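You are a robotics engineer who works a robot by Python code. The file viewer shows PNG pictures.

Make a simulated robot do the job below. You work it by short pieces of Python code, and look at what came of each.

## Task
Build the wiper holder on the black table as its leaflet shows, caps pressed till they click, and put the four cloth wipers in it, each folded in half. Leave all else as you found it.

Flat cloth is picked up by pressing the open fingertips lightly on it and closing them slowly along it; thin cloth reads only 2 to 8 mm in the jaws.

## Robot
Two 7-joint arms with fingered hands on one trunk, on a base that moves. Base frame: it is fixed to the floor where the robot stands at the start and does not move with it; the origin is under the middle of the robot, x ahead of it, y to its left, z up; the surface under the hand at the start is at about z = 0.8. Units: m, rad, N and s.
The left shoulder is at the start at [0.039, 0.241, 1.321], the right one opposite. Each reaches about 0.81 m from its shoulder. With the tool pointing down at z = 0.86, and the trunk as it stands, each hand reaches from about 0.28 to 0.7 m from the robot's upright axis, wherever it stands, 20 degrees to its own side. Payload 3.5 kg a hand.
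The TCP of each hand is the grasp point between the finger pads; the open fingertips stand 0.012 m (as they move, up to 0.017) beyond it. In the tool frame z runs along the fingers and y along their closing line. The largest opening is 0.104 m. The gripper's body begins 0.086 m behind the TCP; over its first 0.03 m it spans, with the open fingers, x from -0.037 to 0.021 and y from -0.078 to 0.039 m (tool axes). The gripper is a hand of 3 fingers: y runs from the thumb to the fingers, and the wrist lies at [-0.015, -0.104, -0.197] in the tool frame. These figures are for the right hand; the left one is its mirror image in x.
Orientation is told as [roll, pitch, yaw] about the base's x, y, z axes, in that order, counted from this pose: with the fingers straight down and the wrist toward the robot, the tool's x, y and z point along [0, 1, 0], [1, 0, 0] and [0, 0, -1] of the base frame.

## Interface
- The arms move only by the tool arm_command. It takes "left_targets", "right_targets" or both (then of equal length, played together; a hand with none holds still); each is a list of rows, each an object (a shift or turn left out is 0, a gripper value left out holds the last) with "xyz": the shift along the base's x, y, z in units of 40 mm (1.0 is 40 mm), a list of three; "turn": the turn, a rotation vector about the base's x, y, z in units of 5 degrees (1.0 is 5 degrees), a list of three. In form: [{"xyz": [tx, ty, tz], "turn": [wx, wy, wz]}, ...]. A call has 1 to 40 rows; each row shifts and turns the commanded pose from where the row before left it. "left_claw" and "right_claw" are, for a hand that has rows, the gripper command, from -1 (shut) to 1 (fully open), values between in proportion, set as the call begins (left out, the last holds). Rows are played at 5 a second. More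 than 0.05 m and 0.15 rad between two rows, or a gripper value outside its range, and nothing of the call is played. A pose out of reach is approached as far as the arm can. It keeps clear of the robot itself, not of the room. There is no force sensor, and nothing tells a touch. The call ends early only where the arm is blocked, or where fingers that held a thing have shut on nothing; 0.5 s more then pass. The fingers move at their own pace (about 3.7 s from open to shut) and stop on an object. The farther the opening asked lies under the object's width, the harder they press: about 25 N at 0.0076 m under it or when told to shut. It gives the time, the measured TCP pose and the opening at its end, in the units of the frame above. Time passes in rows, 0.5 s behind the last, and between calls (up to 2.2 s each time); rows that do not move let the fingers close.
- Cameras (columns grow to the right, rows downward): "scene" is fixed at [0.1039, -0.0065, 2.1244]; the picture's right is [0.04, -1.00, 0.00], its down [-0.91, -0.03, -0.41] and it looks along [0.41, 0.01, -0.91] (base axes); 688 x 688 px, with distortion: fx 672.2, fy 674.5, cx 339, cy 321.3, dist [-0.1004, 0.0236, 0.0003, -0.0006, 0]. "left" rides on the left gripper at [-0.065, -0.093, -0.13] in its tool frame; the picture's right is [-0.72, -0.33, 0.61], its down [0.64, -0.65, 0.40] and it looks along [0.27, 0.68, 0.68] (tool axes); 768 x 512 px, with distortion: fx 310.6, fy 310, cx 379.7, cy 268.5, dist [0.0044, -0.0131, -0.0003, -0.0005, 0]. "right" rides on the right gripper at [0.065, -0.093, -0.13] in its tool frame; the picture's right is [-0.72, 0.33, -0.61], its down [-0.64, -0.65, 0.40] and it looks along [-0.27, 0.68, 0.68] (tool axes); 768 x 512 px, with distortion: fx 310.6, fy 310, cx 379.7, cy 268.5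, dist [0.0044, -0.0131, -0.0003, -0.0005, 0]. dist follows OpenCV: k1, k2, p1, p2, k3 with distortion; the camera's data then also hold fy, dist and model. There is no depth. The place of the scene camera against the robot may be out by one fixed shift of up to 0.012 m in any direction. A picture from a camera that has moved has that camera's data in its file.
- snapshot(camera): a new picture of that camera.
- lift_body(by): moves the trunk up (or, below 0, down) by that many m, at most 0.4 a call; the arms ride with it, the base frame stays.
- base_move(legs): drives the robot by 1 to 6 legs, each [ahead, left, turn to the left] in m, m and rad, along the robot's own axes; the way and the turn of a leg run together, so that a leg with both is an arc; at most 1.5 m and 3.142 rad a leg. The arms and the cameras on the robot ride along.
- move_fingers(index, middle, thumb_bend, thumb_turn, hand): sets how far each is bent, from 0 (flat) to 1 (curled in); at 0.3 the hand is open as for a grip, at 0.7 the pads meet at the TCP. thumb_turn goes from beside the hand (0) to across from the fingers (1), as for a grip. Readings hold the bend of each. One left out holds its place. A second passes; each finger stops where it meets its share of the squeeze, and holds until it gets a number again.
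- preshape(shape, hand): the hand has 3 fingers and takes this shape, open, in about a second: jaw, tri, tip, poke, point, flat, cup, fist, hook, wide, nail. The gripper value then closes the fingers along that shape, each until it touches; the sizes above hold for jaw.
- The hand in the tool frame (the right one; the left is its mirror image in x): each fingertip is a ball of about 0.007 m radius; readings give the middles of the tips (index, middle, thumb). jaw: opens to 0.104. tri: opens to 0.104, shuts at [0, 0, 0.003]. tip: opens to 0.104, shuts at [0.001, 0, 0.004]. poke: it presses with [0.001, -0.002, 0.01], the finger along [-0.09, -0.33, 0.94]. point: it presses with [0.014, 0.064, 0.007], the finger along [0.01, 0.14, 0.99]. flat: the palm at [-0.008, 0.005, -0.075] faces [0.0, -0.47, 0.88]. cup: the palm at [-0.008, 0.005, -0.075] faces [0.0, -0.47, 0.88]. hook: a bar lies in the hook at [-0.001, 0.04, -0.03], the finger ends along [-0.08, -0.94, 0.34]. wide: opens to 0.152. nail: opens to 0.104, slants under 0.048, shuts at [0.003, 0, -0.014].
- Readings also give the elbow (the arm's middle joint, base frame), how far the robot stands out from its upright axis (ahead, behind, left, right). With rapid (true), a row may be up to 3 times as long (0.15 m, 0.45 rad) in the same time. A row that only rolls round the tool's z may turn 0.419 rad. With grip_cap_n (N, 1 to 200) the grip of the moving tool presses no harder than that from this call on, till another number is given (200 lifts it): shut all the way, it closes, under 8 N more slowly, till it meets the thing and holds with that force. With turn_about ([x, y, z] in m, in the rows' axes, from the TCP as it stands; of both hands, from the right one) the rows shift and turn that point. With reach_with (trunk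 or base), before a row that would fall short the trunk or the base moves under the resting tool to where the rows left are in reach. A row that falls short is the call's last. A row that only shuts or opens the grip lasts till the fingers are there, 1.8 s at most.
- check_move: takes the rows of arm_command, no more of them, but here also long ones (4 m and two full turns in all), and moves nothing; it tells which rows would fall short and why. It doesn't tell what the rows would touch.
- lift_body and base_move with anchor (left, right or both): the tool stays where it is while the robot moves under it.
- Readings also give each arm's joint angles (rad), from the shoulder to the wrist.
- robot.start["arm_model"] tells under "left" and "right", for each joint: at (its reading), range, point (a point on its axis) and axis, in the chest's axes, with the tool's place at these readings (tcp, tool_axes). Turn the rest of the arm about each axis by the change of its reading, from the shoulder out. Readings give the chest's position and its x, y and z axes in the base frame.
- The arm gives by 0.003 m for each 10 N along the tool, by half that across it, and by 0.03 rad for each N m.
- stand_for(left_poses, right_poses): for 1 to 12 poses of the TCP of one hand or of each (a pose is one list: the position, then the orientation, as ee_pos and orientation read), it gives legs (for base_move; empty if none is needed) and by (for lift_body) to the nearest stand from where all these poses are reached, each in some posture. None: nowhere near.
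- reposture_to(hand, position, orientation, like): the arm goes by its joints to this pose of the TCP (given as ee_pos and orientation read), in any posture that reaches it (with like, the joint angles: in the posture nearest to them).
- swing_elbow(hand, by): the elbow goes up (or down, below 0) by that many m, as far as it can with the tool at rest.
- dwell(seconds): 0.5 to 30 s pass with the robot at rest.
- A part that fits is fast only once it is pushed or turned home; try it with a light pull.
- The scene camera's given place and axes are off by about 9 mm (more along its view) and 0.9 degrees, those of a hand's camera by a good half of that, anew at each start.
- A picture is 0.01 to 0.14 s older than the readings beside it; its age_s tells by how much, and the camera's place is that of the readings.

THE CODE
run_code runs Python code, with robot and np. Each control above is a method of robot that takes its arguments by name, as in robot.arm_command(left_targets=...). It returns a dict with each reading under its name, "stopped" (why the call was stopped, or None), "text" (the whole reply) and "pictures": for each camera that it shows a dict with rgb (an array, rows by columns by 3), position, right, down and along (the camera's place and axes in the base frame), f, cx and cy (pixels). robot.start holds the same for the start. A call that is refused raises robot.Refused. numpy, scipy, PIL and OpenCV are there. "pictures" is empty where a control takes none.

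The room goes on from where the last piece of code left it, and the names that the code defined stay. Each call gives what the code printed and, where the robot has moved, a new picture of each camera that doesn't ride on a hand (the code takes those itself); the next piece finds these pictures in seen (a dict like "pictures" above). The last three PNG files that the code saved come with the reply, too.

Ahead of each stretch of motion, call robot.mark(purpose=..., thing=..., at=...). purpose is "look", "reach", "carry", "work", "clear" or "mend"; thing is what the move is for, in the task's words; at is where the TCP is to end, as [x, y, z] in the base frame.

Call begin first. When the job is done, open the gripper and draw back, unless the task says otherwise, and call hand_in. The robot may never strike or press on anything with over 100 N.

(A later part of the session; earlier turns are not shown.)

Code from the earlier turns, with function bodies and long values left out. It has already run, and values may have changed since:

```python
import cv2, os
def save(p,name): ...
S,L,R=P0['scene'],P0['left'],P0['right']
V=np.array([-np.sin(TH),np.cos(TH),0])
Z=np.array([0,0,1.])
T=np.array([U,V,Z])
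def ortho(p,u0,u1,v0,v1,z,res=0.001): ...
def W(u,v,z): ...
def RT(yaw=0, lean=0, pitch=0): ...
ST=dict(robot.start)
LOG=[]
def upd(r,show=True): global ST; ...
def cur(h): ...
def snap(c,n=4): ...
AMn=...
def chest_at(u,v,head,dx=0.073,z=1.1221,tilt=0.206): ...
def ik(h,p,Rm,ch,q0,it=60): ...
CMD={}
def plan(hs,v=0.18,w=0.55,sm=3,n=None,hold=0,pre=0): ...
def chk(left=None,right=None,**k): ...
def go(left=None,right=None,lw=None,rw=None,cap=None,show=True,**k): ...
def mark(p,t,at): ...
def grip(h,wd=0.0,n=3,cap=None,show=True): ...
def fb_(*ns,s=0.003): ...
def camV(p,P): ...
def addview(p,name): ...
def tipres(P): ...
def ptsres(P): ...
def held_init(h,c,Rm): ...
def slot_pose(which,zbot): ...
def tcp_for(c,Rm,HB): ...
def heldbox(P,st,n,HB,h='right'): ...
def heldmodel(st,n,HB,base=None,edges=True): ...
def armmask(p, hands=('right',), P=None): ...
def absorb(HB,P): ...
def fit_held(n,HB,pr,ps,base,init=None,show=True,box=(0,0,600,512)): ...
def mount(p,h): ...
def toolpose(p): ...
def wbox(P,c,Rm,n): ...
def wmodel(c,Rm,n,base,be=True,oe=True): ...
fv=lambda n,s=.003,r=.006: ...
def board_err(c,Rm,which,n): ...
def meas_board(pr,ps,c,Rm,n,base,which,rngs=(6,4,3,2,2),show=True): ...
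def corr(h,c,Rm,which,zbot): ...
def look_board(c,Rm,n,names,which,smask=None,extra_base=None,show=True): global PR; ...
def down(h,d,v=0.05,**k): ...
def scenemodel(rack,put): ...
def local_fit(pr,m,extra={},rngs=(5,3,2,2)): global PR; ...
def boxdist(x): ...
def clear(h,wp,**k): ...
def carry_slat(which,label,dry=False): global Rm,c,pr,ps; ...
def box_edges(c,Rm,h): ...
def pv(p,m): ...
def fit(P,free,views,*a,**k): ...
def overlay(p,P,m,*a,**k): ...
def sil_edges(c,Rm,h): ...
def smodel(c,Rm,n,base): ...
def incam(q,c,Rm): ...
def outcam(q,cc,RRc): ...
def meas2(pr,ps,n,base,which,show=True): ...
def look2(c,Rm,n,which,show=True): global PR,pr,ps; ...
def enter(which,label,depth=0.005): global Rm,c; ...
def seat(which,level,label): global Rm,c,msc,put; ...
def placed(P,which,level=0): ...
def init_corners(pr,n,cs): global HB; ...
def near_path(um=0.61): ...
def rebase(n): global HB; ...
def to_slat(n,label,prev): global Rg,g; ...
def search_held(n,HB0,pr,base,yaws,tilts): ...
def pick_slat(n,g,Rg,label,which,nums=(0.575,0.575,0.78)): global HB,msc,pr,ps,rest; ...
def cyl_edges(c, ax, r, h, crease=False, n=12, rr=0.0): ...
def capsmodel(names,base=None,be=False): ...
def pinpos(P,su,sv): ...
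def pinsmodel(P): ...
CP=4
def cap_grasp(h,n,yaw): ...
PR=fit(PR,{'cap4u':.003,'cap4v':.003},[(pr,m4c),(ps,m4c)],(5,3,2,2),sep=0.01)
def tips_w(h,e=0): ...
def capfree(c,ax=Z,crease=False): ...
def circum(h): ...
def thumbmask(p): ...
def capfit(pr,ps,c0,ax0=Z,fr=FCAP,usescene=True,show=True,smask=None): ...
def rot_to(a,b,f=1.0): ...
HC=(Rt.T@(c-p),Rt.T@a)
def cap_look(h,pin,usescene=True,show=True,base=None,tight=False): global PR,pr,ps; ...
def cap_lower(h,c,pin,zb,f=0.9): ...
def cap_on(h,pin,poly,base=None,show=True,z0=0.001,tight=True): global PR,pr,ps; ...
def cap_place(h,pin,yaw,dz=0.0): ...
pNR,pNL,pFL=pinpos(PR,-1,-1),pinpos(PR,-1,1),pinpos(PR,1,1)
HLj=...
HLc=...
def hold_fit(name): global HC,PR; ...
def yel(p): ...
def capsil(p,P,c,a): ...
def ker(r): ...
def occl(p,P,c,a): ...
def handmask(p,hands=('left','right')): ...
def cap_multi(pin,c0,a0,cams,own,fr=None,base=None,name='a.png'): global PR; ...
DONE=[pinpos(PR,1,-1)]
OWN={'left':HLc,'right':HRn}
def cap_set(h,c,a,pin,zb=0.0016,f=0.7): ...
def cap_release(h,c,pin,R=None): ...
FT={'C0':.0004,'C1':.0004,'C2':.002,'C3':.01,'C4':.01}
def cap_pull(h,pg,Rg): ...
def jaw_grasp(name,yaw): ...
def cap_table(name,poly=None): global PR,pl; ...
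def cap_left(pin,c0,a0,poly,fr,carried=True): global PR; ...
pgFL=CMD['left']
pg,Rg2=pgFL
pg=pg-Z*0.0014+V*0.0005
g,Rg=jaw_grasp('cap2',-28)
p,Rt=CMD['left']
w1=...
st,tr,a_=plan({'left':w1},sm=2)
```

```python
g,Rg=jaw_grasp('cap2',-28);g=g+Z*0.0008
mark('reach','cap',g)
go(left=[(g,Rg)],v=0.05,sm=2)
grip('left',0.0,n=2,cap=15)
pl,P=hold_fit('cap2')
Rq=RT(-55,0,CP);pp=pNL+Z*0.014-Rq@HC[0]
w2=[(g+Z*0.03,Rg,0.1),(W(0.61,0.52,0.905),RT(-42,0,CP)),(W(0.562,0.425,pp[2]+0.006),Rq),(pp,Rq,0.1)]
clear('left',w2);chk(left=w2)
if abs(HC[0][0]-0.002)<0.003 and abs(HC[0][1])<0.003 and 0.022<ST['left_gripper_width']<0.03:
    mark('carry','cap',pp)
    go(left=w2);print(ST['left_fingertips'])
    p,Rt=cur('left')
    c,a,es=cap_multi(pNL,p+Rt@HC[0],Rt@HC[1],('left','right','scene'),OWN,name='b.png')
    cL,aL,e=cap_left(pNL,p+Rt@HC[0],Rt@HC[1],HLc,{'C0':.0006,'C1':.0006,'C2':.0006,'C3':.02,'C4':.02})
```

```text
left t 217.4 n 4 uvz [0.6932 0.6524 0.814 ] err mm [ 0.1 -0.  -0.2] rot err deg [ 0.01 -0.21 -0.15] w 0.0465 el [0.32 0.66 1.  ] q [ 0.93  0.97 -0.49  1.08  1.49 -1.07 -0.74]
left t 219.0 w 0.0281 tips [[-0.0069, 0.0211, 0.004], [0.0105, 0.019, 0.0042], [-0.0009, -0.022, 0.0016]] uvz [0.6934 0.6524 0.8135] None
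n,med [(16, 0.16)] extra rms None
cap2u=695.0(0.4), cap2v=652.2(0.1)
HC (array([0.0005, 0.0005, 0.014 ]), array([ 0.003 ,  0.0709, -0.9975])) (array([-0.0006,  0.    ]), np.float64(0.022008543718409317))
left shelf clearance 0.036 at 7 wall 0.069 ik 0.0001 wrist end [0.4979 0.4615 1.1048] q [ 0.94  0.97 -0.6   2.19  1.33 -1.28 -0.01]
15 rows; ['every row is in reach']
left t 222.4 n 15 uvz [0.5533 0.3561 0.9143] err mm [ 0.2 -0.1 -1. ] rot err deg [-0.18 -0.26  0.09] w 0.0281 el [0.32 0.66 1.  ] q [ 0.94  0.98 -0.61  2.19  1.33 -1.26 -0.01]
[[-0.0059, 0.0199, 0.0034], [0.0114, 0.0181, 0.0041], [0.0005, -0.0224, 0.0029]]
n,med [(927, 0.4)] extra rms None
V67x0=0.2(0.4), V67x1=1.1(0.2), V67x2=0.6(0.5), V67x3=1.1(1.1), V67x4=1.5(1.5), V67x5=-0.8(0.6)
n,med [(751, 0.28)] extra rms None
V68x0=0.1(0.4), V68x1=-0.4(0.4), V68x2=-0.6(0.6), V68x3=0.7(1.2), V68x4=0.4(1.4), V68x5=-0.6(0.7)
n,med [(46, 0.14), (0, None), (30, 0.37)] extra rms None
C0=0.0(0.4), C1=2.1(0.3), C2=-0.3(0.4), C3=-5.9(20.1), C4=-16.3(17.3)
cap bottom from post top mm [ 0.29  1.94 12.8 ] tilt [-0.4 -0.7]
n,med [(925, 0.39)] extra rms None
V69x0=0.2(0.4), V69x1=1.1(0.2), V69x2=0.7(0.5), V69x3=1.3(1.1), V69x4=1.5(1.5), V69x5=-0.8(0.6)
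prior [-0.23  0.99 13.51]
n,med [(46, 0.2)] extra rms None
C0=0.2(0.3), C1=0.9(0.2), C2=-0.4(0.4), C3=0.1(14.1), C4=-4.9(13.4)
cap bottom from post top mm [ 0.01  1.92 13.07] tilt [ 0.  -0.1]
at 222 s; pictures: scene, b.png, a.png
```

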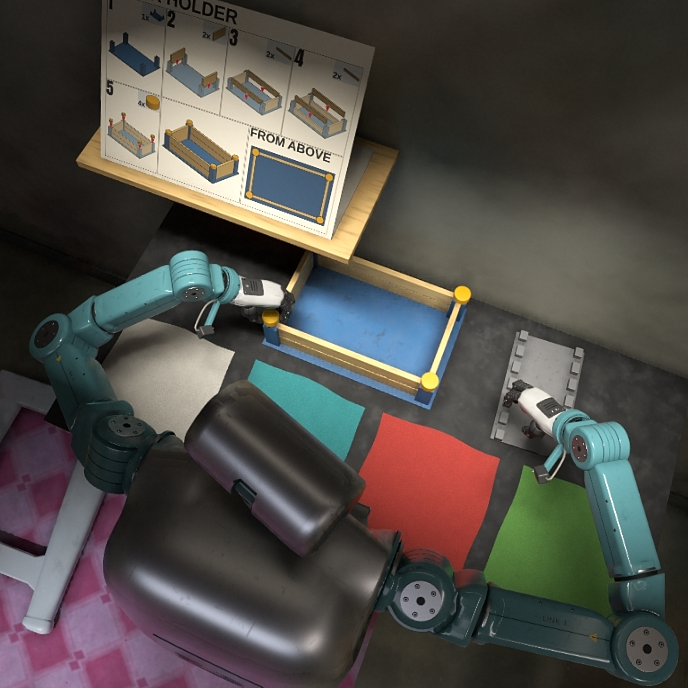

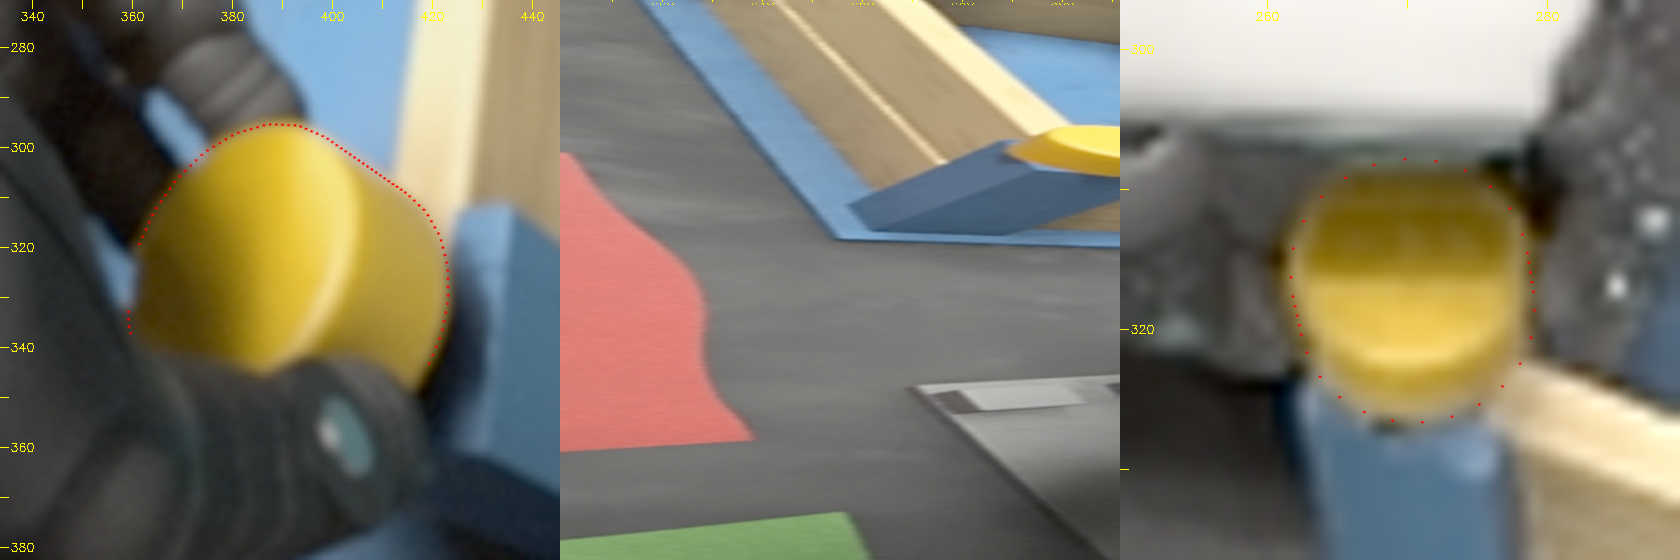

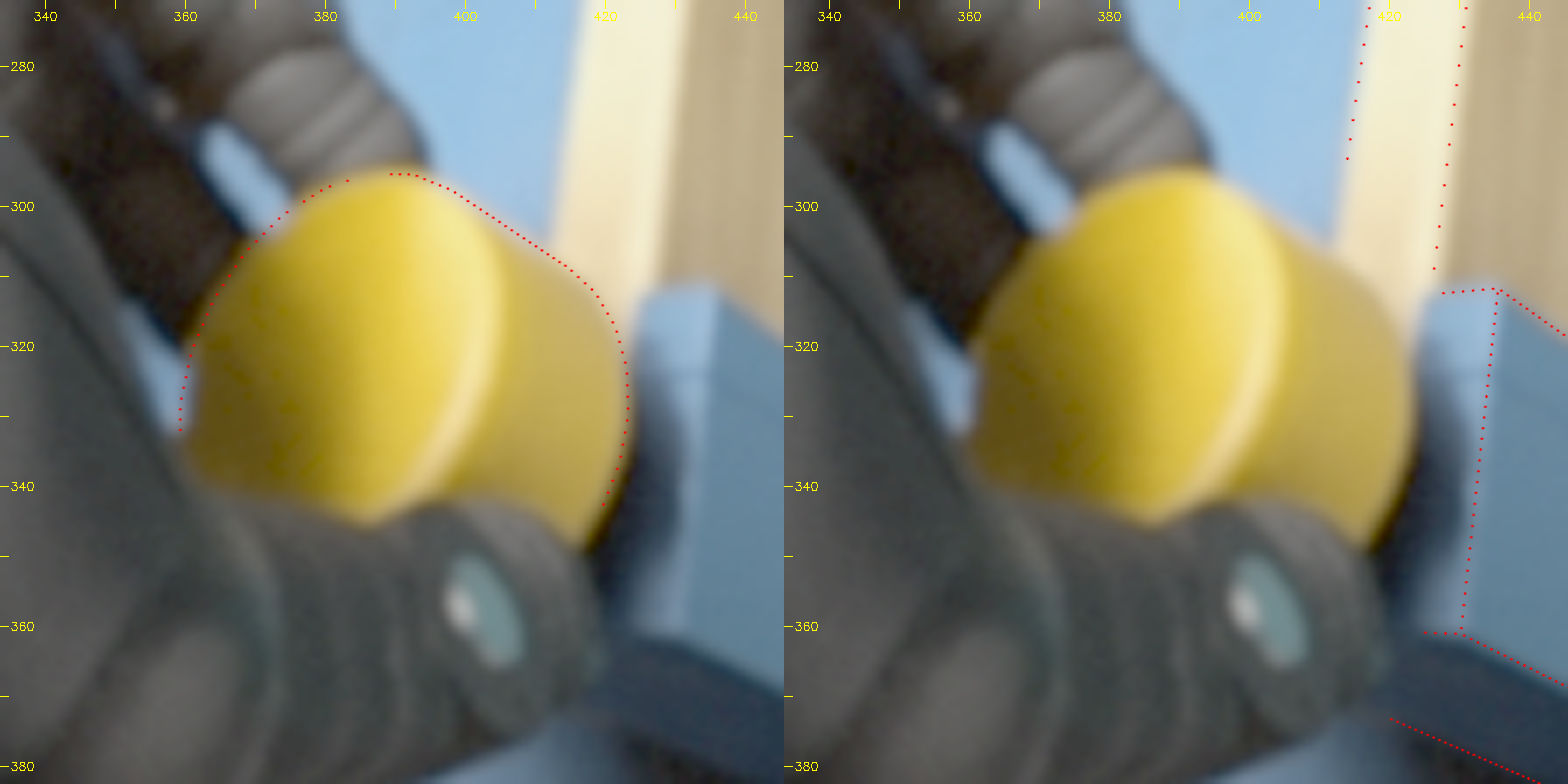

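```python
c2,a2=cap_set('left',(c+cL)/2,Z,pNL,zb=0.0015,f=0.5)
c,a,es=cap_multi(pNL,c2,a2,('left','scene'),OWN,name='b.png')
```

```text
left t 223.5 n 4 uvz [0.5531 0.3544 0.9031] err mm [ 0.1  0.2 -0.7] rot err deg [ 0.18 -0.08 -0.02] w 0.0281 el [0.32 0.65 0.99] q [ 0.92  0.97 -0.62  2.18  1.3  -1.25 -0.02]
[[-0.0059, 0.0199, 0.0034], [0.0114, 0.0181, 0.0041], [0.0005, -0.0224, 0.0029]]
n,med [(934, 0.38)] extra rms None
V70x0=0.6(0.4), V70x1=0.5(0.2), V70x2=1.0(0.5), V70x3=0.9(1.3), V70x4=1.9(1.5), V70x5=-0.3(0.6)
n,med [(47, 0.15), (28, 0.3)] extra rms None
C0=0.3(0.4), C1=-0.2(0.3), C2=0.7(0.4), C3=3.6(19.3), C4=-20.6(17.4)
cap bottom from post top mm [0.18 0.14 2.45] tilt [ 0.4 -1.5]
at 224 s; pictures: scene, b.png
```

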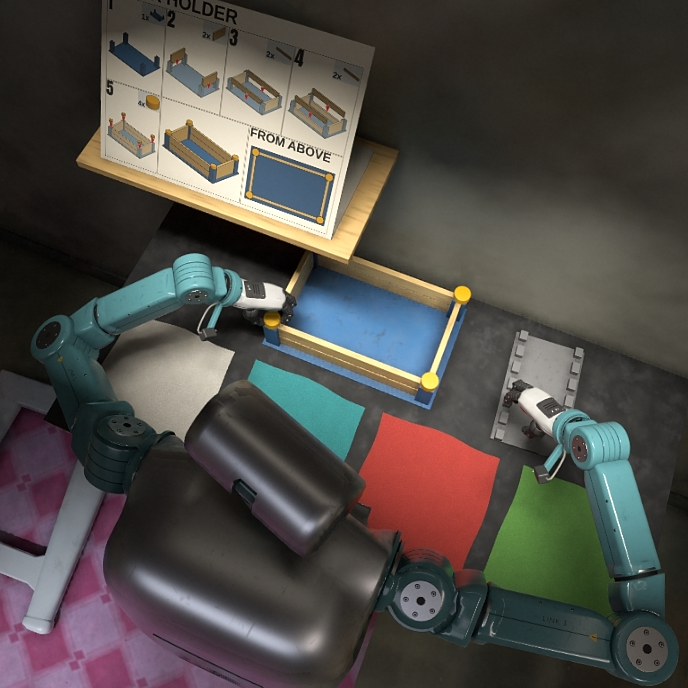

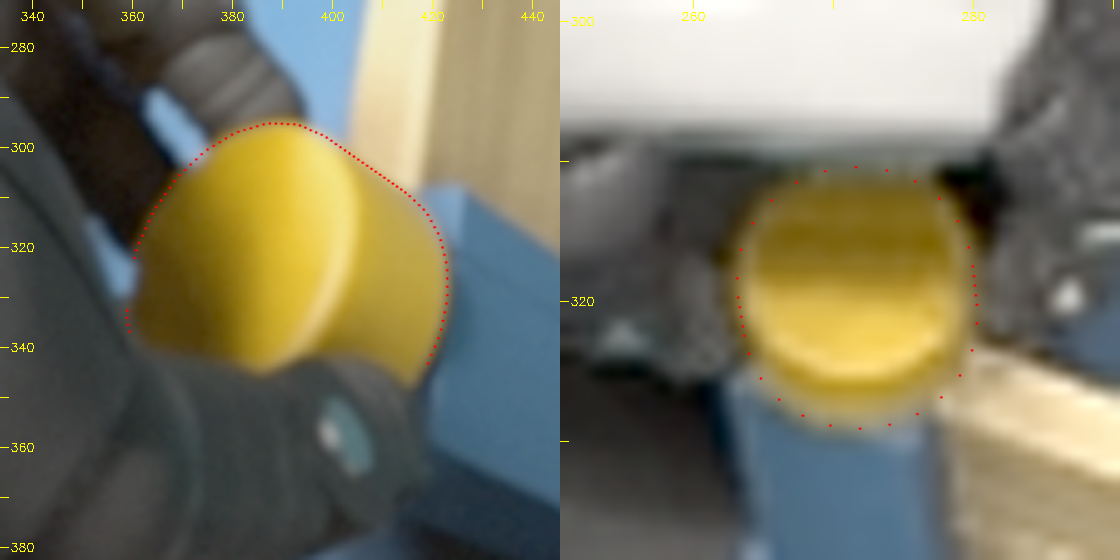

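```python
pgNL=CMD['left'];p,Rt=pgNL
Rn=Rt;off=Rn@np.array([0.0017,0.001,0.0035])
pa=p+(Rt@HC[0]-off)*[1,1,0];pa[2]=0.9156
mark('work','cap',pa-Z*0.0138)
go(left=[(p+Z*0.013,Rt,0.06),(pa+Z*0.0062,Rn,0.04)],sm=2,pre=2,lw=0.042);print(ST['left_fingertips'])
c,a,e=cap_left(pNL,pNL+Z*0.0016,Z,HLj,FT,False)
if np.linalg.norm((c-pNL)[:2])<0.0015 and (c-pNL)[2]<0.0035:
    go(left=[(pa,Rn,0.02),(pa-Z*0.0138,Rn,0.018)],sm=2,pre=3,lw=0.0);print(ST['left_fingertips'],ST['left_bend'])
    give=(cur('left')[0]-CMD['left'][0])[2];print('give',give)
    if give<0.0130:
        p,Rt=CMD['left'];go(left=[(p-Z*min(0.003,0.0145-give),Rt,0.012)],sm=1);print(ST['left_fingertips'])
    go(left=[(pa+Z*0.0062,Rn,0.06)],sm=2,lw=0.043,hold=3);print(ST['left_fingertips'])
    c,a,e=cap_left(pNL,pNL+Z*0.0008,Z,HLj,FT,False)
```

```text
left t 225.7 n 5 uvz [0.5523 0.3536 0.9214] err mm [ 0.2  0.2 -0.4] rot err deg [ 0.18 -0.08  0.09] w 0.0413 el [0.33 0.65 1.  ] q [ 0.96  0.96 -0.61  2.19  1.33 -1.3   0.01]
[[-0.0055, 0.0286, 0.0035], [0.0104, 0.0285, 0.0043], [-0.001, -0.0293, 0.0029]]
n,med [(883, 0.37)] extra rms None
V71x0=0.6(0.4), V71x1=0.5(0.3), V71x2=0.7(0.6), V71x3=2.6(1.3), V71x4=1.2(1.5), V71x5=-0.3(0.7)
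n,med [(52, 0.26)] extra rms None
C0=-0.0(0.3), C1=-0.4(0.2), C2=-0.2(0.4), C3=-0.7(9.1), C4=-7.5(8.8)
cap bottom from post top mm [-0.03 -0.35  1.41] tilt [-0.  -0.4]
left t 229.7 n 10 uvz [0.5513 0.3545 0.916 ] err mm [-0.8  1.2 14.2] rot err deg [ 0.05 -0.59  0.  ] w 0.0 el [0.33 0.65 1.  ] q [ 0.94  0.97 -0.61  2.19  1.32 -1.27 -0.  ]
[[-0.0065, 0.0026, 0.0034], [0.0107, -0.0004, 0.0021], [-0.0003, -0.0032, 0.0004]] [0.71, 0.72, 0.69, 1.0]
give 0.014200000000000101
left t 231.0 n 6 uvz [0.5519 0.3537 0.9215] err mm [-0.2  0.3 -0.3] rot err deg [ 0.18 -0.08 -0.02] w 0.0436 el [0.33 0.65 1.  ] q [ 0.96  0.96 -0.61  2.19  1.33 -1.3   0.01]
[[-0.0064, 0.0287, 0.0044], [0.0105, 0.0283, 0.0038], [-0.0004, -0.0297, 0.0037]]
n,med [(883, 0.36)] extra rms None
V72x0=0.4(0.4), V72x1=0.4(0.3), V72x2=0.9(0.6), V72x3=2.1(1.4), V72x4=1.1(1.5), V72x5=-0.4(0.7)
n,med [(49, 0.23)] extra rms None
C0=-0.2(0.3), C1=-0.2(0.2), C2=-1.0(0.4), C3=-2.7(9.2), C4=-6.9(8.9)
cap bottom from post top mm [-0.16 -0.2  -0.17] tilt [-0.2 -0.4]
at 231 s; pictures: scene, a.png
```

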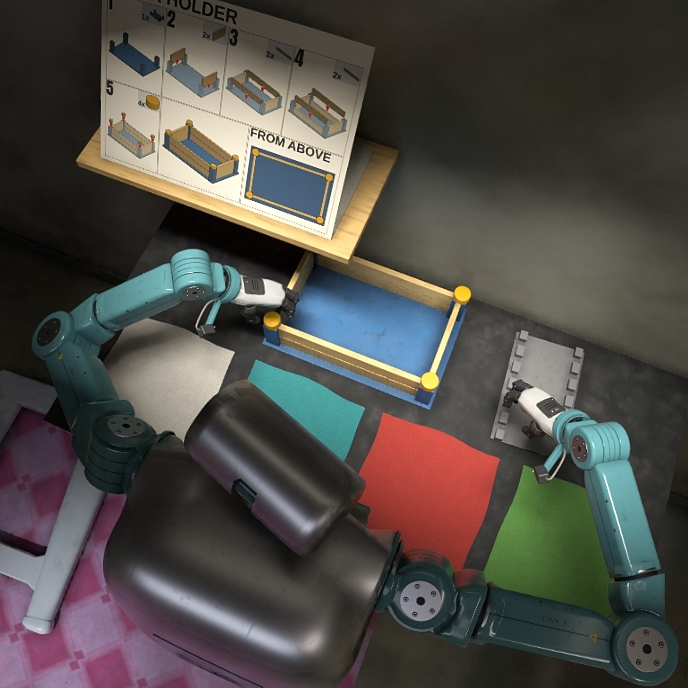

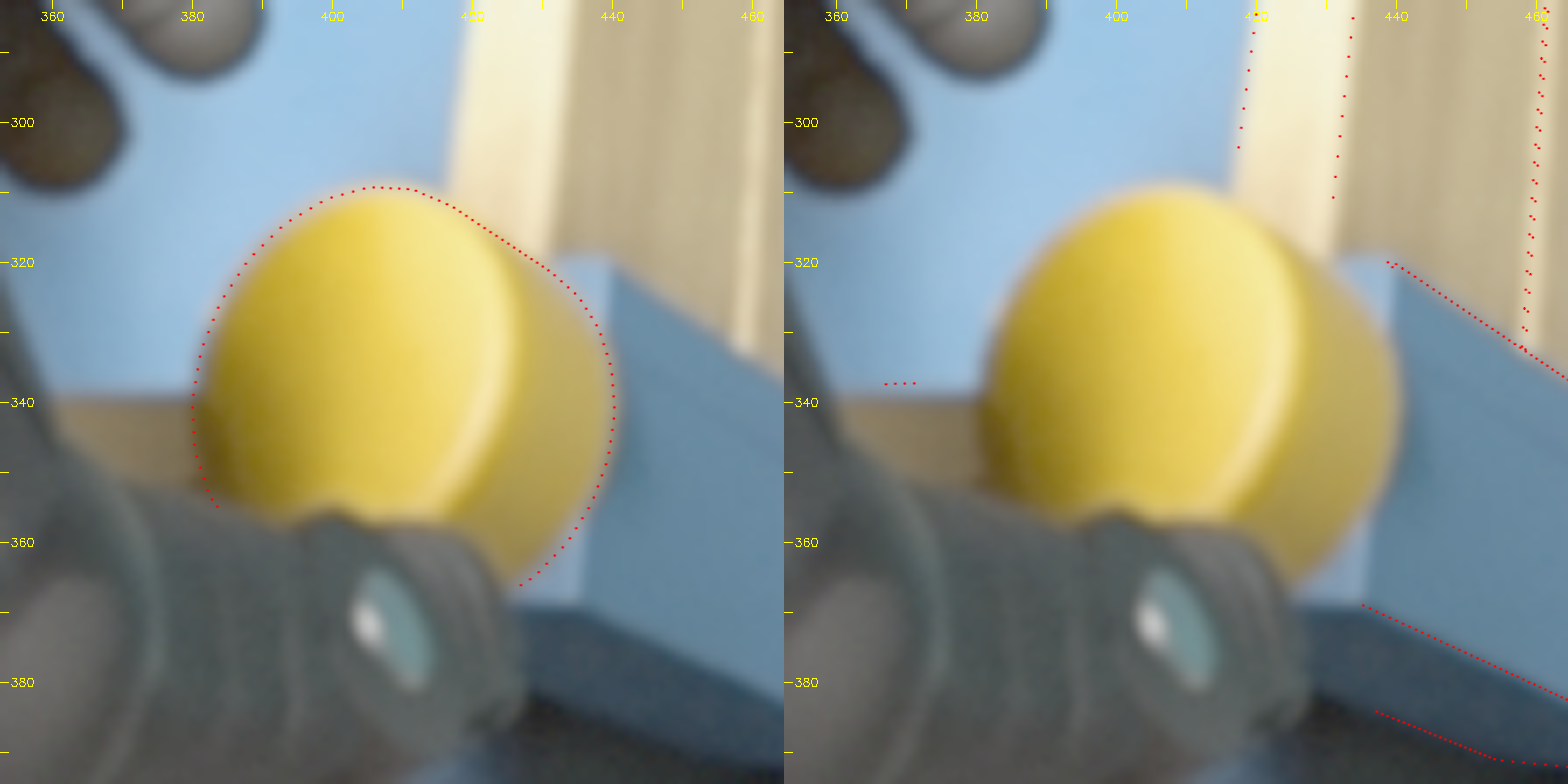

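```python
pg,Rg2=pgNL;pg=pg-Z*0.0016
cap_pull('left',pg,Rg2)
c,a,e=cap_left(pNL,pNL+Z*0.0008,Z,HLc,FT,False)
DONE.append(pNL)
```

```text
left t 232.1 n 3 uvz [0.5535 0.3542 0.9015] err mm [ 0.6  0.  -0.7] rot err deg [ 0.18 -0.08  0.03] w 0.0436 el [0.32 0.65 0.99] q [ 0.91  0.97 -0.62  2.18  1.3  -1.25 -0.02]
left t 233.8 w 0.0251 tips [[-0.006, 0.0179, 0.0035], [0.0104, 0.0177, 0.0032], [-0.0007, -0.0226, 0.0029]] uvz [0.5535 0.3538 0.9011] None
left t 234.5 n 1 uvz [0.5531 0.3543 0.9018] err mm [ 0.1  0.1 -2.9] rot err deg [ 0.24  0.03 -0.03] w 0.0244 el [0.32 0.65 0.99] q [ 0.91  0.97 -0.62  2.18  1.3  -1.25 -0.02]
rose mm 0.7000000000000339 tips [[-0.0006  0.0016  0.0011]
 [ 0.0008  0.      0.0003]
 [ 0.      0.      0.    ]]
n,med [(932, 0.38)] extra rms None
V73x0=0.7(0.4), V73x1=0.6(0.2), V73x2=0.4(0.5), V73x3=0.8(1.3), V73x4=1.5(1.5), V73x5=-0.4(0.6)
n,med [(47, 0.32)] extra rms None
C0=-0.4(0.3), C1=-0.1(0.2), C2=-0.7(0.4), C3=-7.5(9.1), C4=-2.1(8.8)
cap bottom from post top mm [-0.36 -0.14  0.11] tilt [-0.4 -0.1]
at 234 s; pictures: scene, a.png
```

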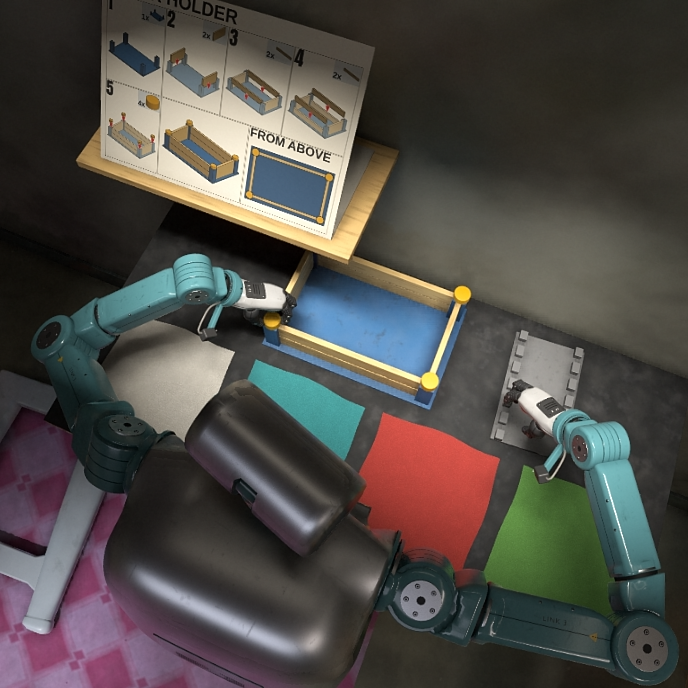

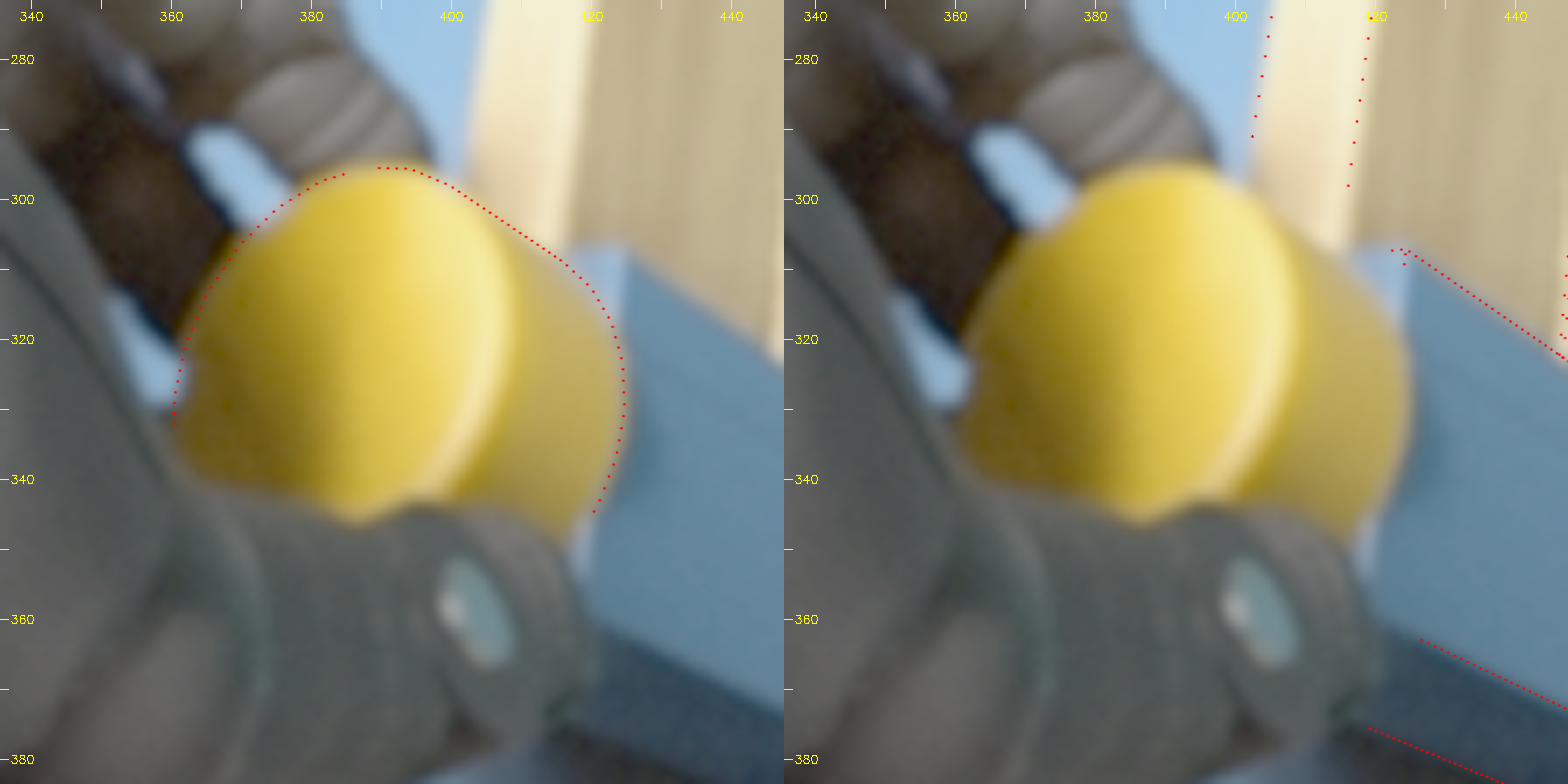

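```python
ps=snap('scene',10)
S0=dict(S);S0['cam']='scene'
def gridded(im,u0,u1,v0,v1,res,step=0.05):
    im=np.ascontiguousarray(np.clip(im,0,255).astype(np.uint8))
    for u in np.arange(np.ceil(u0/step)*step,u1,step):
        y=int(round((u1-u)/res));cv2.line(im,(0,y),(8,y),(255,255,0),1);cv2.putText(im,'%.2f'%u,(10,y+4),0,0.35,(255,255,0),1)
    for v in np.arange(np.ceil(v0/step)*step,v1,step):
        x=int(round((v1-v)/res));cv2.line(im,(x,0),(x,8),(255,255,0),1);cv2.putText(im,'%.2f'%v,(x-14,20),0,0.35,(255,255,0),1)
    return im
A=gridded(ortho(camV(S0,PR),0.18,0.60,-0.55,0.78,0.802),0.18,0.60,-0.55,0.78,0.001)
B=gridded(ortho(camV(ps,PR),0.18,0.60,-0.55,0.78,0.802),0.18,0.60,-0.55,0.78,0.001)
save(np.vstack([A,B]),'a.png')
save(cv2.resize(np.clip(S['rgb'],0,255).astype(np.uint8),None,fx=1.5,fy=1.5),'b.png')
print([ (s['time'],s['chest position'],np.round(np.degrees(np.arcsin(-s['chest axes'][0][2])),1),s['robot x, y, heading']) for s in LOG[:12]])
print(robot.start['chest position'],robot.start['chest axes'],robot.start['stands out'])
```

```text
[(3.6, [0.0736, 0.0, 1.1221], np.float64(11.8), [0.0007, 0.0008, 0.0]), (5.4, [0.2106, 0.1113, 1.122], np.float64(11.8), [0.1371, 0.1364, -0.346]), (8.5, [0.2108, 0.1114, 1.122], np.float64(11.8), [0.1376, 0.1368, -0.348]), (10.2, [0.209, 0.1132, 1.1224], np.float64(11.7), [0.1376, 0.1368, -0.348]), (11.5, [0.2091, 0.1133, 1.1222], np.float64(11.7), [0.1376, 0.1368, -0.348]), (14.5, [0.2107, 0.1114, 1.122], np.float64(11.8), [0.1376, 0.1368, -0.348]), (15.4, [0.2107, 0.1114, 1.122], np.float64(11.8), [0.1376, 0.1368, -0.348]), (17.1, [0.2107, 0.1114, 1.122], np.float64(11.8), [0.1376, 0.1368, -0.348]), (18.8, [0.2107, 0.1114, 1.122], np.float64(11.8), [0.1376, 0.1368, -0.348]), (19.9, [0.2107, 0.1114, 1.122], np.float64(11.8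), [0.1376, 0.1368, -0.348]), (21.8, [0.2108, 0.1113, 1.122], np.float64(11.8), [0.1376, 0.1368, -0.348]), (25.8, [0.2108, 0.1114, 1.122], np.float64(11.8), [0.1376, 0.1368, -0.348])]
[0.0193, 0.0, 1.3216] [[0.9986, 0.0, -0.0537], [0.0, 1.0, 0.0], [0.0537, 0.0, 0.9986]] [0.54, 0.24, 0.54, 0.5]
at 234 s; pictures: a.png, b.png
```

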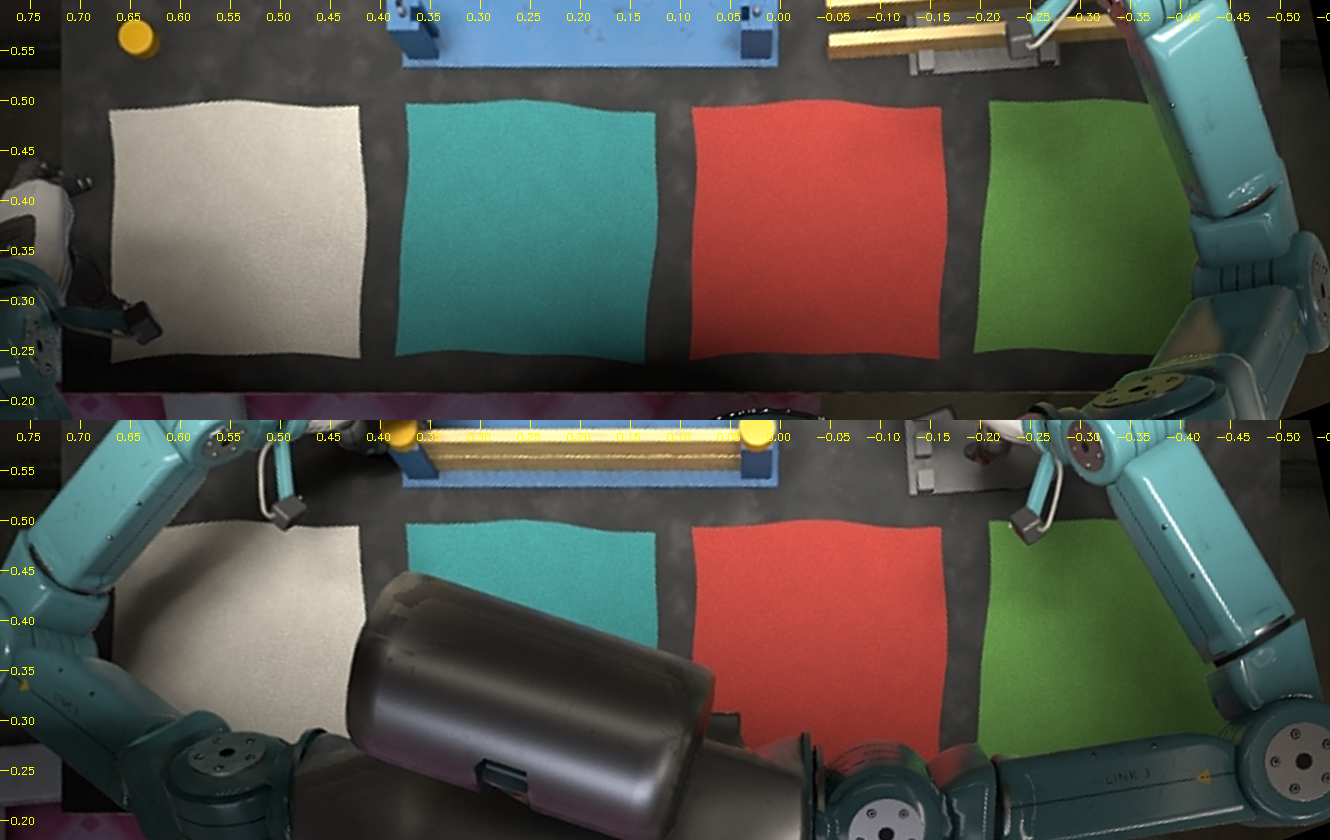

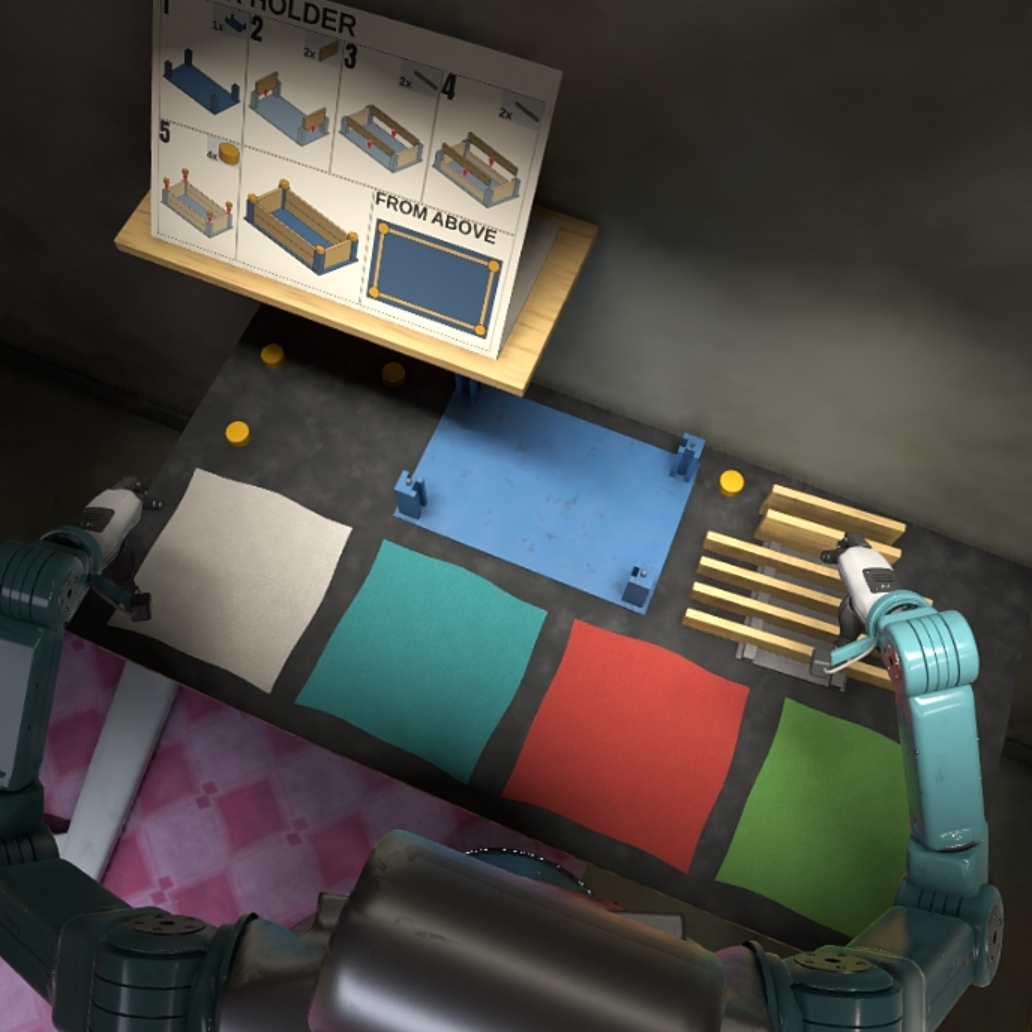

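```python
CL={'white':(0.368,0.544,-0.5),'teal':(0.369,0.254,1.9),'red':(0.369,-0.036,0.3),'green':(0.368,-0.327,3.0)}
def chest_z(u,v,head,z):
    f=(1.3216-z)/(1.3216-1.1221);return chest_at(u,v,head,0.0193+f*(0.073-0.0193),z,0.0537+f*(0.206-0.0537))
HV=0.09
def cloth_path(h,vc,part='all'):
    s=HV if h=='left' else -HV
    pick=[(0.369,vc+s,0.86,0),(0.369,vc+s,0.811,0),(0.375,vc+s,0.87,2),(0.39,vc+s,0.94,8)]
    lay=[(0.46,0.19+s,0.97,12),(0.56,0.19+s,0.97,12),(0.63,0.19+s,0.93,12),(0.68,0.19+s,0.87,12),(0.70,0.19+s,0.83,12)]
    return {'all':pick+lay,'pick':pick,'lay':lay}[part]
Q0={'left':np.array([0.28,0.84,0.11,1.95,0.81,-1.5,0.2]),'right':np.array([0.28,0.84,-0.11,1.95,0.81,-1.5,0.2])}
Q0['right']=np.array(robot.start['right_joint angles']);Q0['left']=np.array(robot.start['left_joint angles'])
def evalstand(ub,vb,head,z,vc,part='all',verbose=False):
    ch=chest_z(ub,vb,head,z);worst=9;emax=0;q4=[]
    for h in('left','right'):
        q=Q0[h];rg=AMn[h]['rg']
        for u,v,zz,pt in cloth_path(h,vc,part):
            q,e,pts=ik(h,W(u,v,zz),RT(0,0,pt),ch,q,40);emax=max(emax,e);m=np.minimum(q-rg[:,0],rg[:,1]-q);worst=min(worst,m.min());q4.append(q[3])
            if verbose:print(h,(u,round(v,2),zz),np.round(q,2),round(e,4),'elbow',np.round(T@pts[3],2))
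    return round(emax,3),round(worst,2),round(min(q4),2),round(max(q4),2)
for z in(1.32,1.25,1.18,1.122):
    for ub in(0.08,0.04,0.0,-0.04):
        print(z,ub,'teal',evalstand(ub,0.2,0,z,0.254),'red',evalstand(ub,0.08,0,z,-0.036),'white',evalstand(ub,0.37,0,z,0.544),'green',evalstand(ub,-0.07,0,z,-0.327))
```

```text
1.32 0.08 teal (np.float64(0.0), np.float64(0.08), np.float64(0.77), np.float64(2.43)) red (np.float64(0.021), np.float64(0.0), np.float64(0.04), np.float64(2.48)) white (np.float64(0.041), np.float64(0.0), np.float64(0.24), np.float64(2.47)) green (np.float64(0.087), np.float64(0.0), np.float64(0.38), np.float64(2.38))
1.32 0.04 teal (np.float64(0.009), np.float64(0.1), np.float64(0.24), np.float64(2.34)) red (np.float64(0.089), np.float64(0.0), np.float64(0.09), np.float64(2.39)) white (np.float64(0.072), np.float64(0.0), np.float64(0.25), np.float64(2.38)) green (np.float64(0.109), np.float64(0.0), np.float64(0.2), np.float64(2.29))
1.32 0.0 teal (np.float64(0.046), np.float64(0.07), np.float64(0.1), np.float64(2.23)) red (np.float64(0.108), np.float64(0.0), np.float64(0.13), np.float64(2.28)) white (np.float64(0.106), np.float64(0.0), np.float64(0.18), np.float64(2.27)) green (np.float64(0.134), np.float64(0.0), np.float64(0.1), np.float64(2.18))
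1.32 -0.04 teal (np.float64(0.082), np.float64(0.08), np.float64(0.26), np.float64(2.11)) red (np.float64(0.144), np.float64(0.0), np.float64(0.11), np.float64(2.15)) white (np.float64(0.163), np.float64(0.0), np.float64(0.25), np.float64(2.14)) green (np.float64(0.161), np.float64(0.0), np.float64(0.16), np.float64(2.06))
1.25 0.08 teal (np.float64(0.04), np.float64(0.0), np.float64(1.23), np.float64(2.51)) red (np.float64(0.058), np.float64(0.0), np.float64(0.93), np.float64(2.51)) white (np.float64(0.054), np.float64(0.0), np.float64(0.43), np.float64(2.51)) green (np.float64(0.062), np.float64(0.0), np.float64(0.48), np.float64(2.51))
1.25 0.04 teal (np.float64(0.014), np.float64(0.0), np.float64(0.97), np.float64(2.51)) red (np.float64(0.029), np.float64(0.0), np.float64(0.52), np.float64(2.51)) white (np.float64(0.025), np.float64(0.0), np.float64(0.28), np.float64(2.51)) green (np.float64(0.073), np.float64(0.0), np.float64(0.41), np.float64(2.5))
1.25 0.0 teal (np.float64(0.0), np.float64(0.06), np.float64(0.53), np.float64(2.45)) red (np.float64(0.033), np.float64(0.01), np.float64(0.06), np.float64(2.5)) white (np.float64(0.108), np.float64(0.0), np.float64(0.28), np.float64(2.49)) green (np.float64(0.096), np.float64(0.0), np.float64(0.37), np.float64(2.39))
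1.25 -0.04 teal (np.float64(0.029), np.float64(0.0), np.float64(0.03), np.float64(2.32)) red (np.float64(0.078), np.float64(0.03), np.float64(0.09), np.float64(2.37)) white (np.float64(0.101), np.float64(0.0), np.float64(0.11), np.float64(2.36)) green (np.float64(0.121), np.float64(0.0), np.float64(0.05), np.float64(2.27))
1.18 0.08 teal (np.float64(0.082), np.float64(0.0), np.float64(1.52), np.float64(2.51)) red (np.float64(0.107), np.float64(0.0), np.float64(1.27), np.float64(2.51)) white (np.float64(0.1), np.float64(0.0), np.float64(0.98), np.float64(2.51)) green (np.float64(0.056), np.float64(0.0), np.float64(0.62), np.float64(2.51))
1.18 0.04 teal (np.float64(0.055), np.float64(0.0), np.float64(1.31), np.float64(2.51)) red (np.float64(0.073), np.float64(0.0), np.float64(1.03), np.float64(2.51)) white (np.float64(0.069), np.float64(0.0), np.float64(0.64), np.float64(2.51)) green (np.float64(0.048), np.float64(0.0), np.float64(0.52), np.float64(2.51))
1.18 0.0 teal (np.float64(0.025), np.float64(0.0), np.float64(1.05), np.float64(2.51)) red (np.float64(0.039), np.float64(0.0), np.float64(0.67), np.float64(2.51)) white (np.float64(0.036), np.float64(0.0), np.float64(0.3), np.float64(2.51)) green (np.float64(0.066), np.float64(0.0), np.float64(0.43), np.float64(2.51))
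1.18 -0.04 teal (np.float64(0.0), np.float64(0.0), np.float64(0.66), np.float64(2.48)) red (np.float64(0.02), np.float64(0.0), np.float64(0.03), np.float64(2.51)) white (np.float64(0.045), np.float64(0.0), np.float64(0.23), np.float64(2.51)) green (np.float64(0.09), np.float64(0.0), np.float64(0.39), np.float64(2.42))
1.122 0.08 teal (np.float64(0.095), np.float64(0.0), np.float64(1.7), np.float64(2.51)) red (np.float64(0.12), np.float64(0.0), np.float64(1.46), np.float64(2.51)) white (np.float64(0.114), np.float64(0.0), np.float64(1.21), np.float64(2.51)) green (np.float64(0.069), np.float64(0.0), np.float64(0.78), np.float64(2.51))
1.122 0.04 teal (np.float64(0.07), np.float64(0.0), np.float64(1.5), np.float64(2.51)) red (np.float64(0.089), np.float64(0.0), np.float64(1.25), np.float64(2.51)) white (np.float64(0.085), np.float64(0.0), np.float64(0.96), np.float64(2.51)) green (np.float64(0.06), np.float64(0.0), np.float64(0.63), np.float64(2.51))
1.122 0.0 teal (np.float64(0.042), np.float64(0.0), np.float64(1.28), np.float64(2.51)) red (np.float64(0.056), np.float64(0.0), np.float64(0.99), np.float64(2.51)) white (np.float64(0.053), np.float64(0.0), np.float64(0.56), np.float64(2.51)) green (np.float64(0.051), np.float64(0.0), np.float64(0.51), np.float64(2.51))
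1.122 -0.04 teal (np.float64(0.011), np.float64(0.0), np.float64(0.99), np.float64(2.51)) red (np.float64(0.023), np.float64(0.0), np.float64(0.57), np.float64(2.51)) white (np.float64(0.021), np.float64(0.0), np.float64(0.29), np.float64(2.51)) green (np.float64(0.071), np.float64(0.0), np.float64(0.44), np.float64(2.5))
at 234 s; pictures: none, as the robot has not moved
```

```python
def f4(t): return '(%.3f %.2f %.2f %.2f)'%tuple(t)
for z,ub in((1.35,0.10),(1.32,0.085),(1.30,0.07),(1.28,0.055)):
    print('z',z,'ub',ub)
    print('  pick',[ (d,f4(evalstand(ub,0.0,0,z,d,'pick'))) for d in(0,0.06,0.12,0.18,0.23,0.3,0.36)])
    print('  lay ',[ (d,f4(evalstand(ub,0.19-d,0,z,0,'lay'))) for d in(0,0.04,0.08,0.12,0.16)])
evalstand(0.075,0.2,0,1.305,0.254,verbose=True)
```

```text
z 1.35 ub 0.1
  pick [(0, '(0.000 0.23 1.87 2.28)'), (0.06, '(0.000 0.14 1.76 2.37)'), (0.12, '(0.000 0.10 1.60 2.41)'), (0.18, '(0.000 0.12 1.39 2.40)'), (0.23, '(0.000 0.08 1.16 2.35)'), (0.3, '(0.058 0.00 0.86 2.22)'), (0.36, '(0.146 0.00 0.82 2.08)')]
  lay  [(0, '(0.000 0.29 0.68 2.22)'), (0.04, '(0.000 0.22 0.49 2.28)'), (0.08, '(0.011 0.04 0.30 2.32)'), (0.12, '(0.041 0.01 0.06 2.34)'), (0.16, '(0.042 0.00 0.26 2.34)')]
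z 1.32 ub 0.085
  pick [(0, '(0.000 0.15 1.98 2.36)'), (0.06, '(0.000 0.06 1.86 2.45)'), (0.12, '(0.000 0.02 1.70 2.49)'), (0.18, '(0.000 0.03 1.50 2.48)'), (0.23, '(0.000 0.09 1.28 2.43)'), (0.3, '(0.045 0.00 0.96 2.30)'), (0.36, '(0.145 0.00 0.90 2.15)')]
  lay  [(0, '(0.000 0.23 0.84 2.28)'), (0.04, '(0.000 0.17 0.70 2.35)'), (0.08, '(0.000 0.12 0.46 2.39)'), (0.12, '(0.023 0.00 0.06 2.41)'), (0.16, '(0.066 0.01 0.45 2.41)')]
z 1.3 ub 0.07
  pick [(0, '(0.000 0.12 2.04 2.40)'), (0.06, '(0.000 0.02 1.92 2.49)'), (0.12, '(0.006 0.00 1.76 2.51)'), (0.18, '(0.002 0.00 1.55 2.51)'), (0.23, '(0.000 0.05 1.34 2.47)'), (0.3, '(0.032 0.00 1.02 2.33)'), (0.36, '(0.144 0.00 0.95 2.18)')]
  lay  [(0, '(0.000 0.21 0.88 2.30)'), (0.04, '(0.000 0.15 0.75 2.37)'), (0.08, '(0.000 0.10 0.54 2.41)'), (0.12, '(0.032 0.00 0.30 2.43)'), (0.16, '(0.073 0.03 0.37 2.43)')]
z 1.28 ub 0.055
  pick [(0, '(0.000 0.09 2.09 2.42)'), (0.06, '(0.002 0.00 1.97 2.51)'), (0.12, '(0.014 0.00 1.81 2.51)'), (0.18, '(0.010 0.00 1.61 2.51)'), (0.23, '(0.000 0.02 1.40 2.50)'), (0.3, '(0.036 0.00 1.07 2.36)'), (0.36, '(0.143 0.00 1.00 2.20)')]
  lay  [(0, '(0.000 0.20 0.91 2.32)'), (0.04, '(0.000 0.13 0.79 2.38)'), (0.08, '(0.000 0.09 0.59 2.43)'), (0.12, '(0.022 0.03 0.29 2.45)'), (0.16, '(0.022 0.00 0.21 2.44)')]
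left (0.369, 0.34, 0.86) [-0.3   0.31 -0.53  2.27 -0.31 -1.27  0.63] 0.0 elbow [0.04 0.52 1.02]
left (0.369, 0.34, 0.811) [-0.31  0.3  -0.53  2.1  -0.34 -1.1   0.69] 0.0001 elbow [0.03 0.52 1.02]
left (0.375, 0.34, 0.87) [-0.3   0.31 -0.53  2.29 -0.33 -1.26  0.63] 0.0001 elbow [0.04 0.52 1.02]
left (0.39, 0.34, 0.94) [-0.26  0.29 -0.54  2.48 -0.36 -1.39  0.57] 0.0 elbow [0.05 0.51 1.02]
left (0.46, 0.28, 0.97) [ 0.02  0.07 -0.65  2.28 -0.46 -1.48  0.53] 0.0 elbow [0.13 0.45 1.  ]
left (0.56, 0.28, 0.97) [ 0.28  0.01 -0.52  1.97 -0.3  -1.4   0.49] 0.0 elbow [0.21 0.43 1.01]
left (0.63, 0.28, 0.93) [ 0.42 -0.02 -0.47  1.61 -0.25 -1.17  0.52] 0.0 elbow [0.25 0.42 1.03]
left (0.68, 0.28, 0.87) [ 0.55 -0.06 -0.46  1.18 -0.27 -0.88  0.59] 0.0 elbow [0.28 0.41 1.05]
left (0.7, 0.28, 0.83) [ 0.65 -0.1  -0.45  0.85 -0.33 -0.68  0.67] 0.0 elbow [0.31 0.4  1.07]
right (0.369, 0.16, 0.86) [-0.14  0.1  -0.83  2.08 -0.54 -1.4   0.77] 0.0 elbow [ 0.08 -0.05  1.  ]
right (0.369, 0.16, 0.811) [-0.15  0.12 -0.82  1.92 -0.55 -1.25  0.87] 0.0001 elbow [ 0.07 -0.06  1.  ]
right (0.375, 0.16, 0.87) [-0.14  0.1  -0.83  2.1  -0.57 -1.4   0.77] 0.0001 elbow [ 0.08 -0.05  1.  ]
right (0.39, 0.16, 0.94) [-0.09  0.07 -0.87  2.27 -0.64 -1.52  0.68] 0.0 elbow [ 0.09 -0.04  1.  ]
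right (0.46, 0.1, 0.97) [ 0.04  0.17 -0.63  2.32 -0.39 -1.49  0.57] 0.0 elbow [ 0.13 -0.07  1.  ]
right (0.56, 0.1, 0.97) [ 0.29  0.1  -0.52  2.   -0.23 -1.41  0.52] 0.0 elbow [ 0.21 -0.06  1.02]
right (0.63, 0.1, 0.93) [ 0.43  0.07 -0.49  1.64 -0.19 -1.18  0.54] 0.0 elbow [ 0.25 -0.05  1.03]
right (0.68, 0.1, 0.87) [ 0.55  0.01 -0.49  1.21 -0.2  -0.89  0.59] 0.0 elbow [ 0.28 -0.03  1.05]
right (0.7, 0.1, 0.83) [ 0.64 -0.04 -0.48  0.9  -0.26 -0.69  0.66] 0.0 elbow [ 0.3  -0.02  1.06]
at 234 s; pictures: none, as the robot has not moved
```

```python
p,Rt=CMD['left']
w=[(p+Z*0.022,Rt,0.08),(W(0.545,0.37,0.935),RT(-52,0,CP),0.1)]
chk(left=w,sm=2)
mark('clear','cap',w[-1][0])
go(left=w,sm=2,pre=2,lw=0.05)
mark('reach','cloth wiper',W(0.369,0.254,0.86))
upd(robot.preshape(shape='jaw',hand='right'),False)
r=upd(robot.lift_body(by=0.2,anchor='both'));CMD.clear()
print(ST['chest position'],ST['chest axes'],ST['right_bend'],ST['right_shape'],r['text'][:300])
```

```text
4 rows; ['every row is in reach']
left t 237.1 n 6 uvz [0.5449 0.3699 0.9349] err mm [-0.1 -0.1 -0.1] rot err deg [ 0.17 -0.23  0.08] w 0.0502 el [0.32 0.67 1.01] q [ 0.95  1.03 -0.56  2.24  1.36 -1.3   0.06]
t 241.6 stopped None
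left uvz [0.5453 0.3699 0.9337] rpy [  0.17  -4.01 -51.94] w 0.0502 elbow [0.2533 0.6282 1.144 ] q [0.571, 0.853, -0.813, 1.78, 1.134, -0.862, -0.3]
right uvz [ 0.5294 -0.1587  0.9385] rpy [ 0.17 -0.11 44.83] w 0.101 elbow [ 0.2615 -0.335   1.303 ] q [1.623, 1.173, -2.213, 1.698, 1.93, -0.332, -0.618]
[0.1598, 0.1298, 1.3217] [[0.9392, -0.3392, -0.0538], [0.3397, 0.9405, 0.0], [0.0506, -0.0183, 0.9986]] [0.31, 0.3, 0.32, 0.97] jaw time: 241.6
left_ee_pos: [0.6373, 0.1672, 0.9337]
left_orientation: [0.003, -0.07, -1.246]
left_gripper_width: 0.0502
left_shape: jaw
left_bend: [0.5, 0.51, 0.51, 1.0]
left_fingertips: [[-0.0061, 0.0323, 0.0035], [0.0116, 0.032, 0.0037], [-0.0002, -0.0338, 0.0028]]
left_joint angles: [0.571, 0.853,
at 242 s; pictures: scene
```

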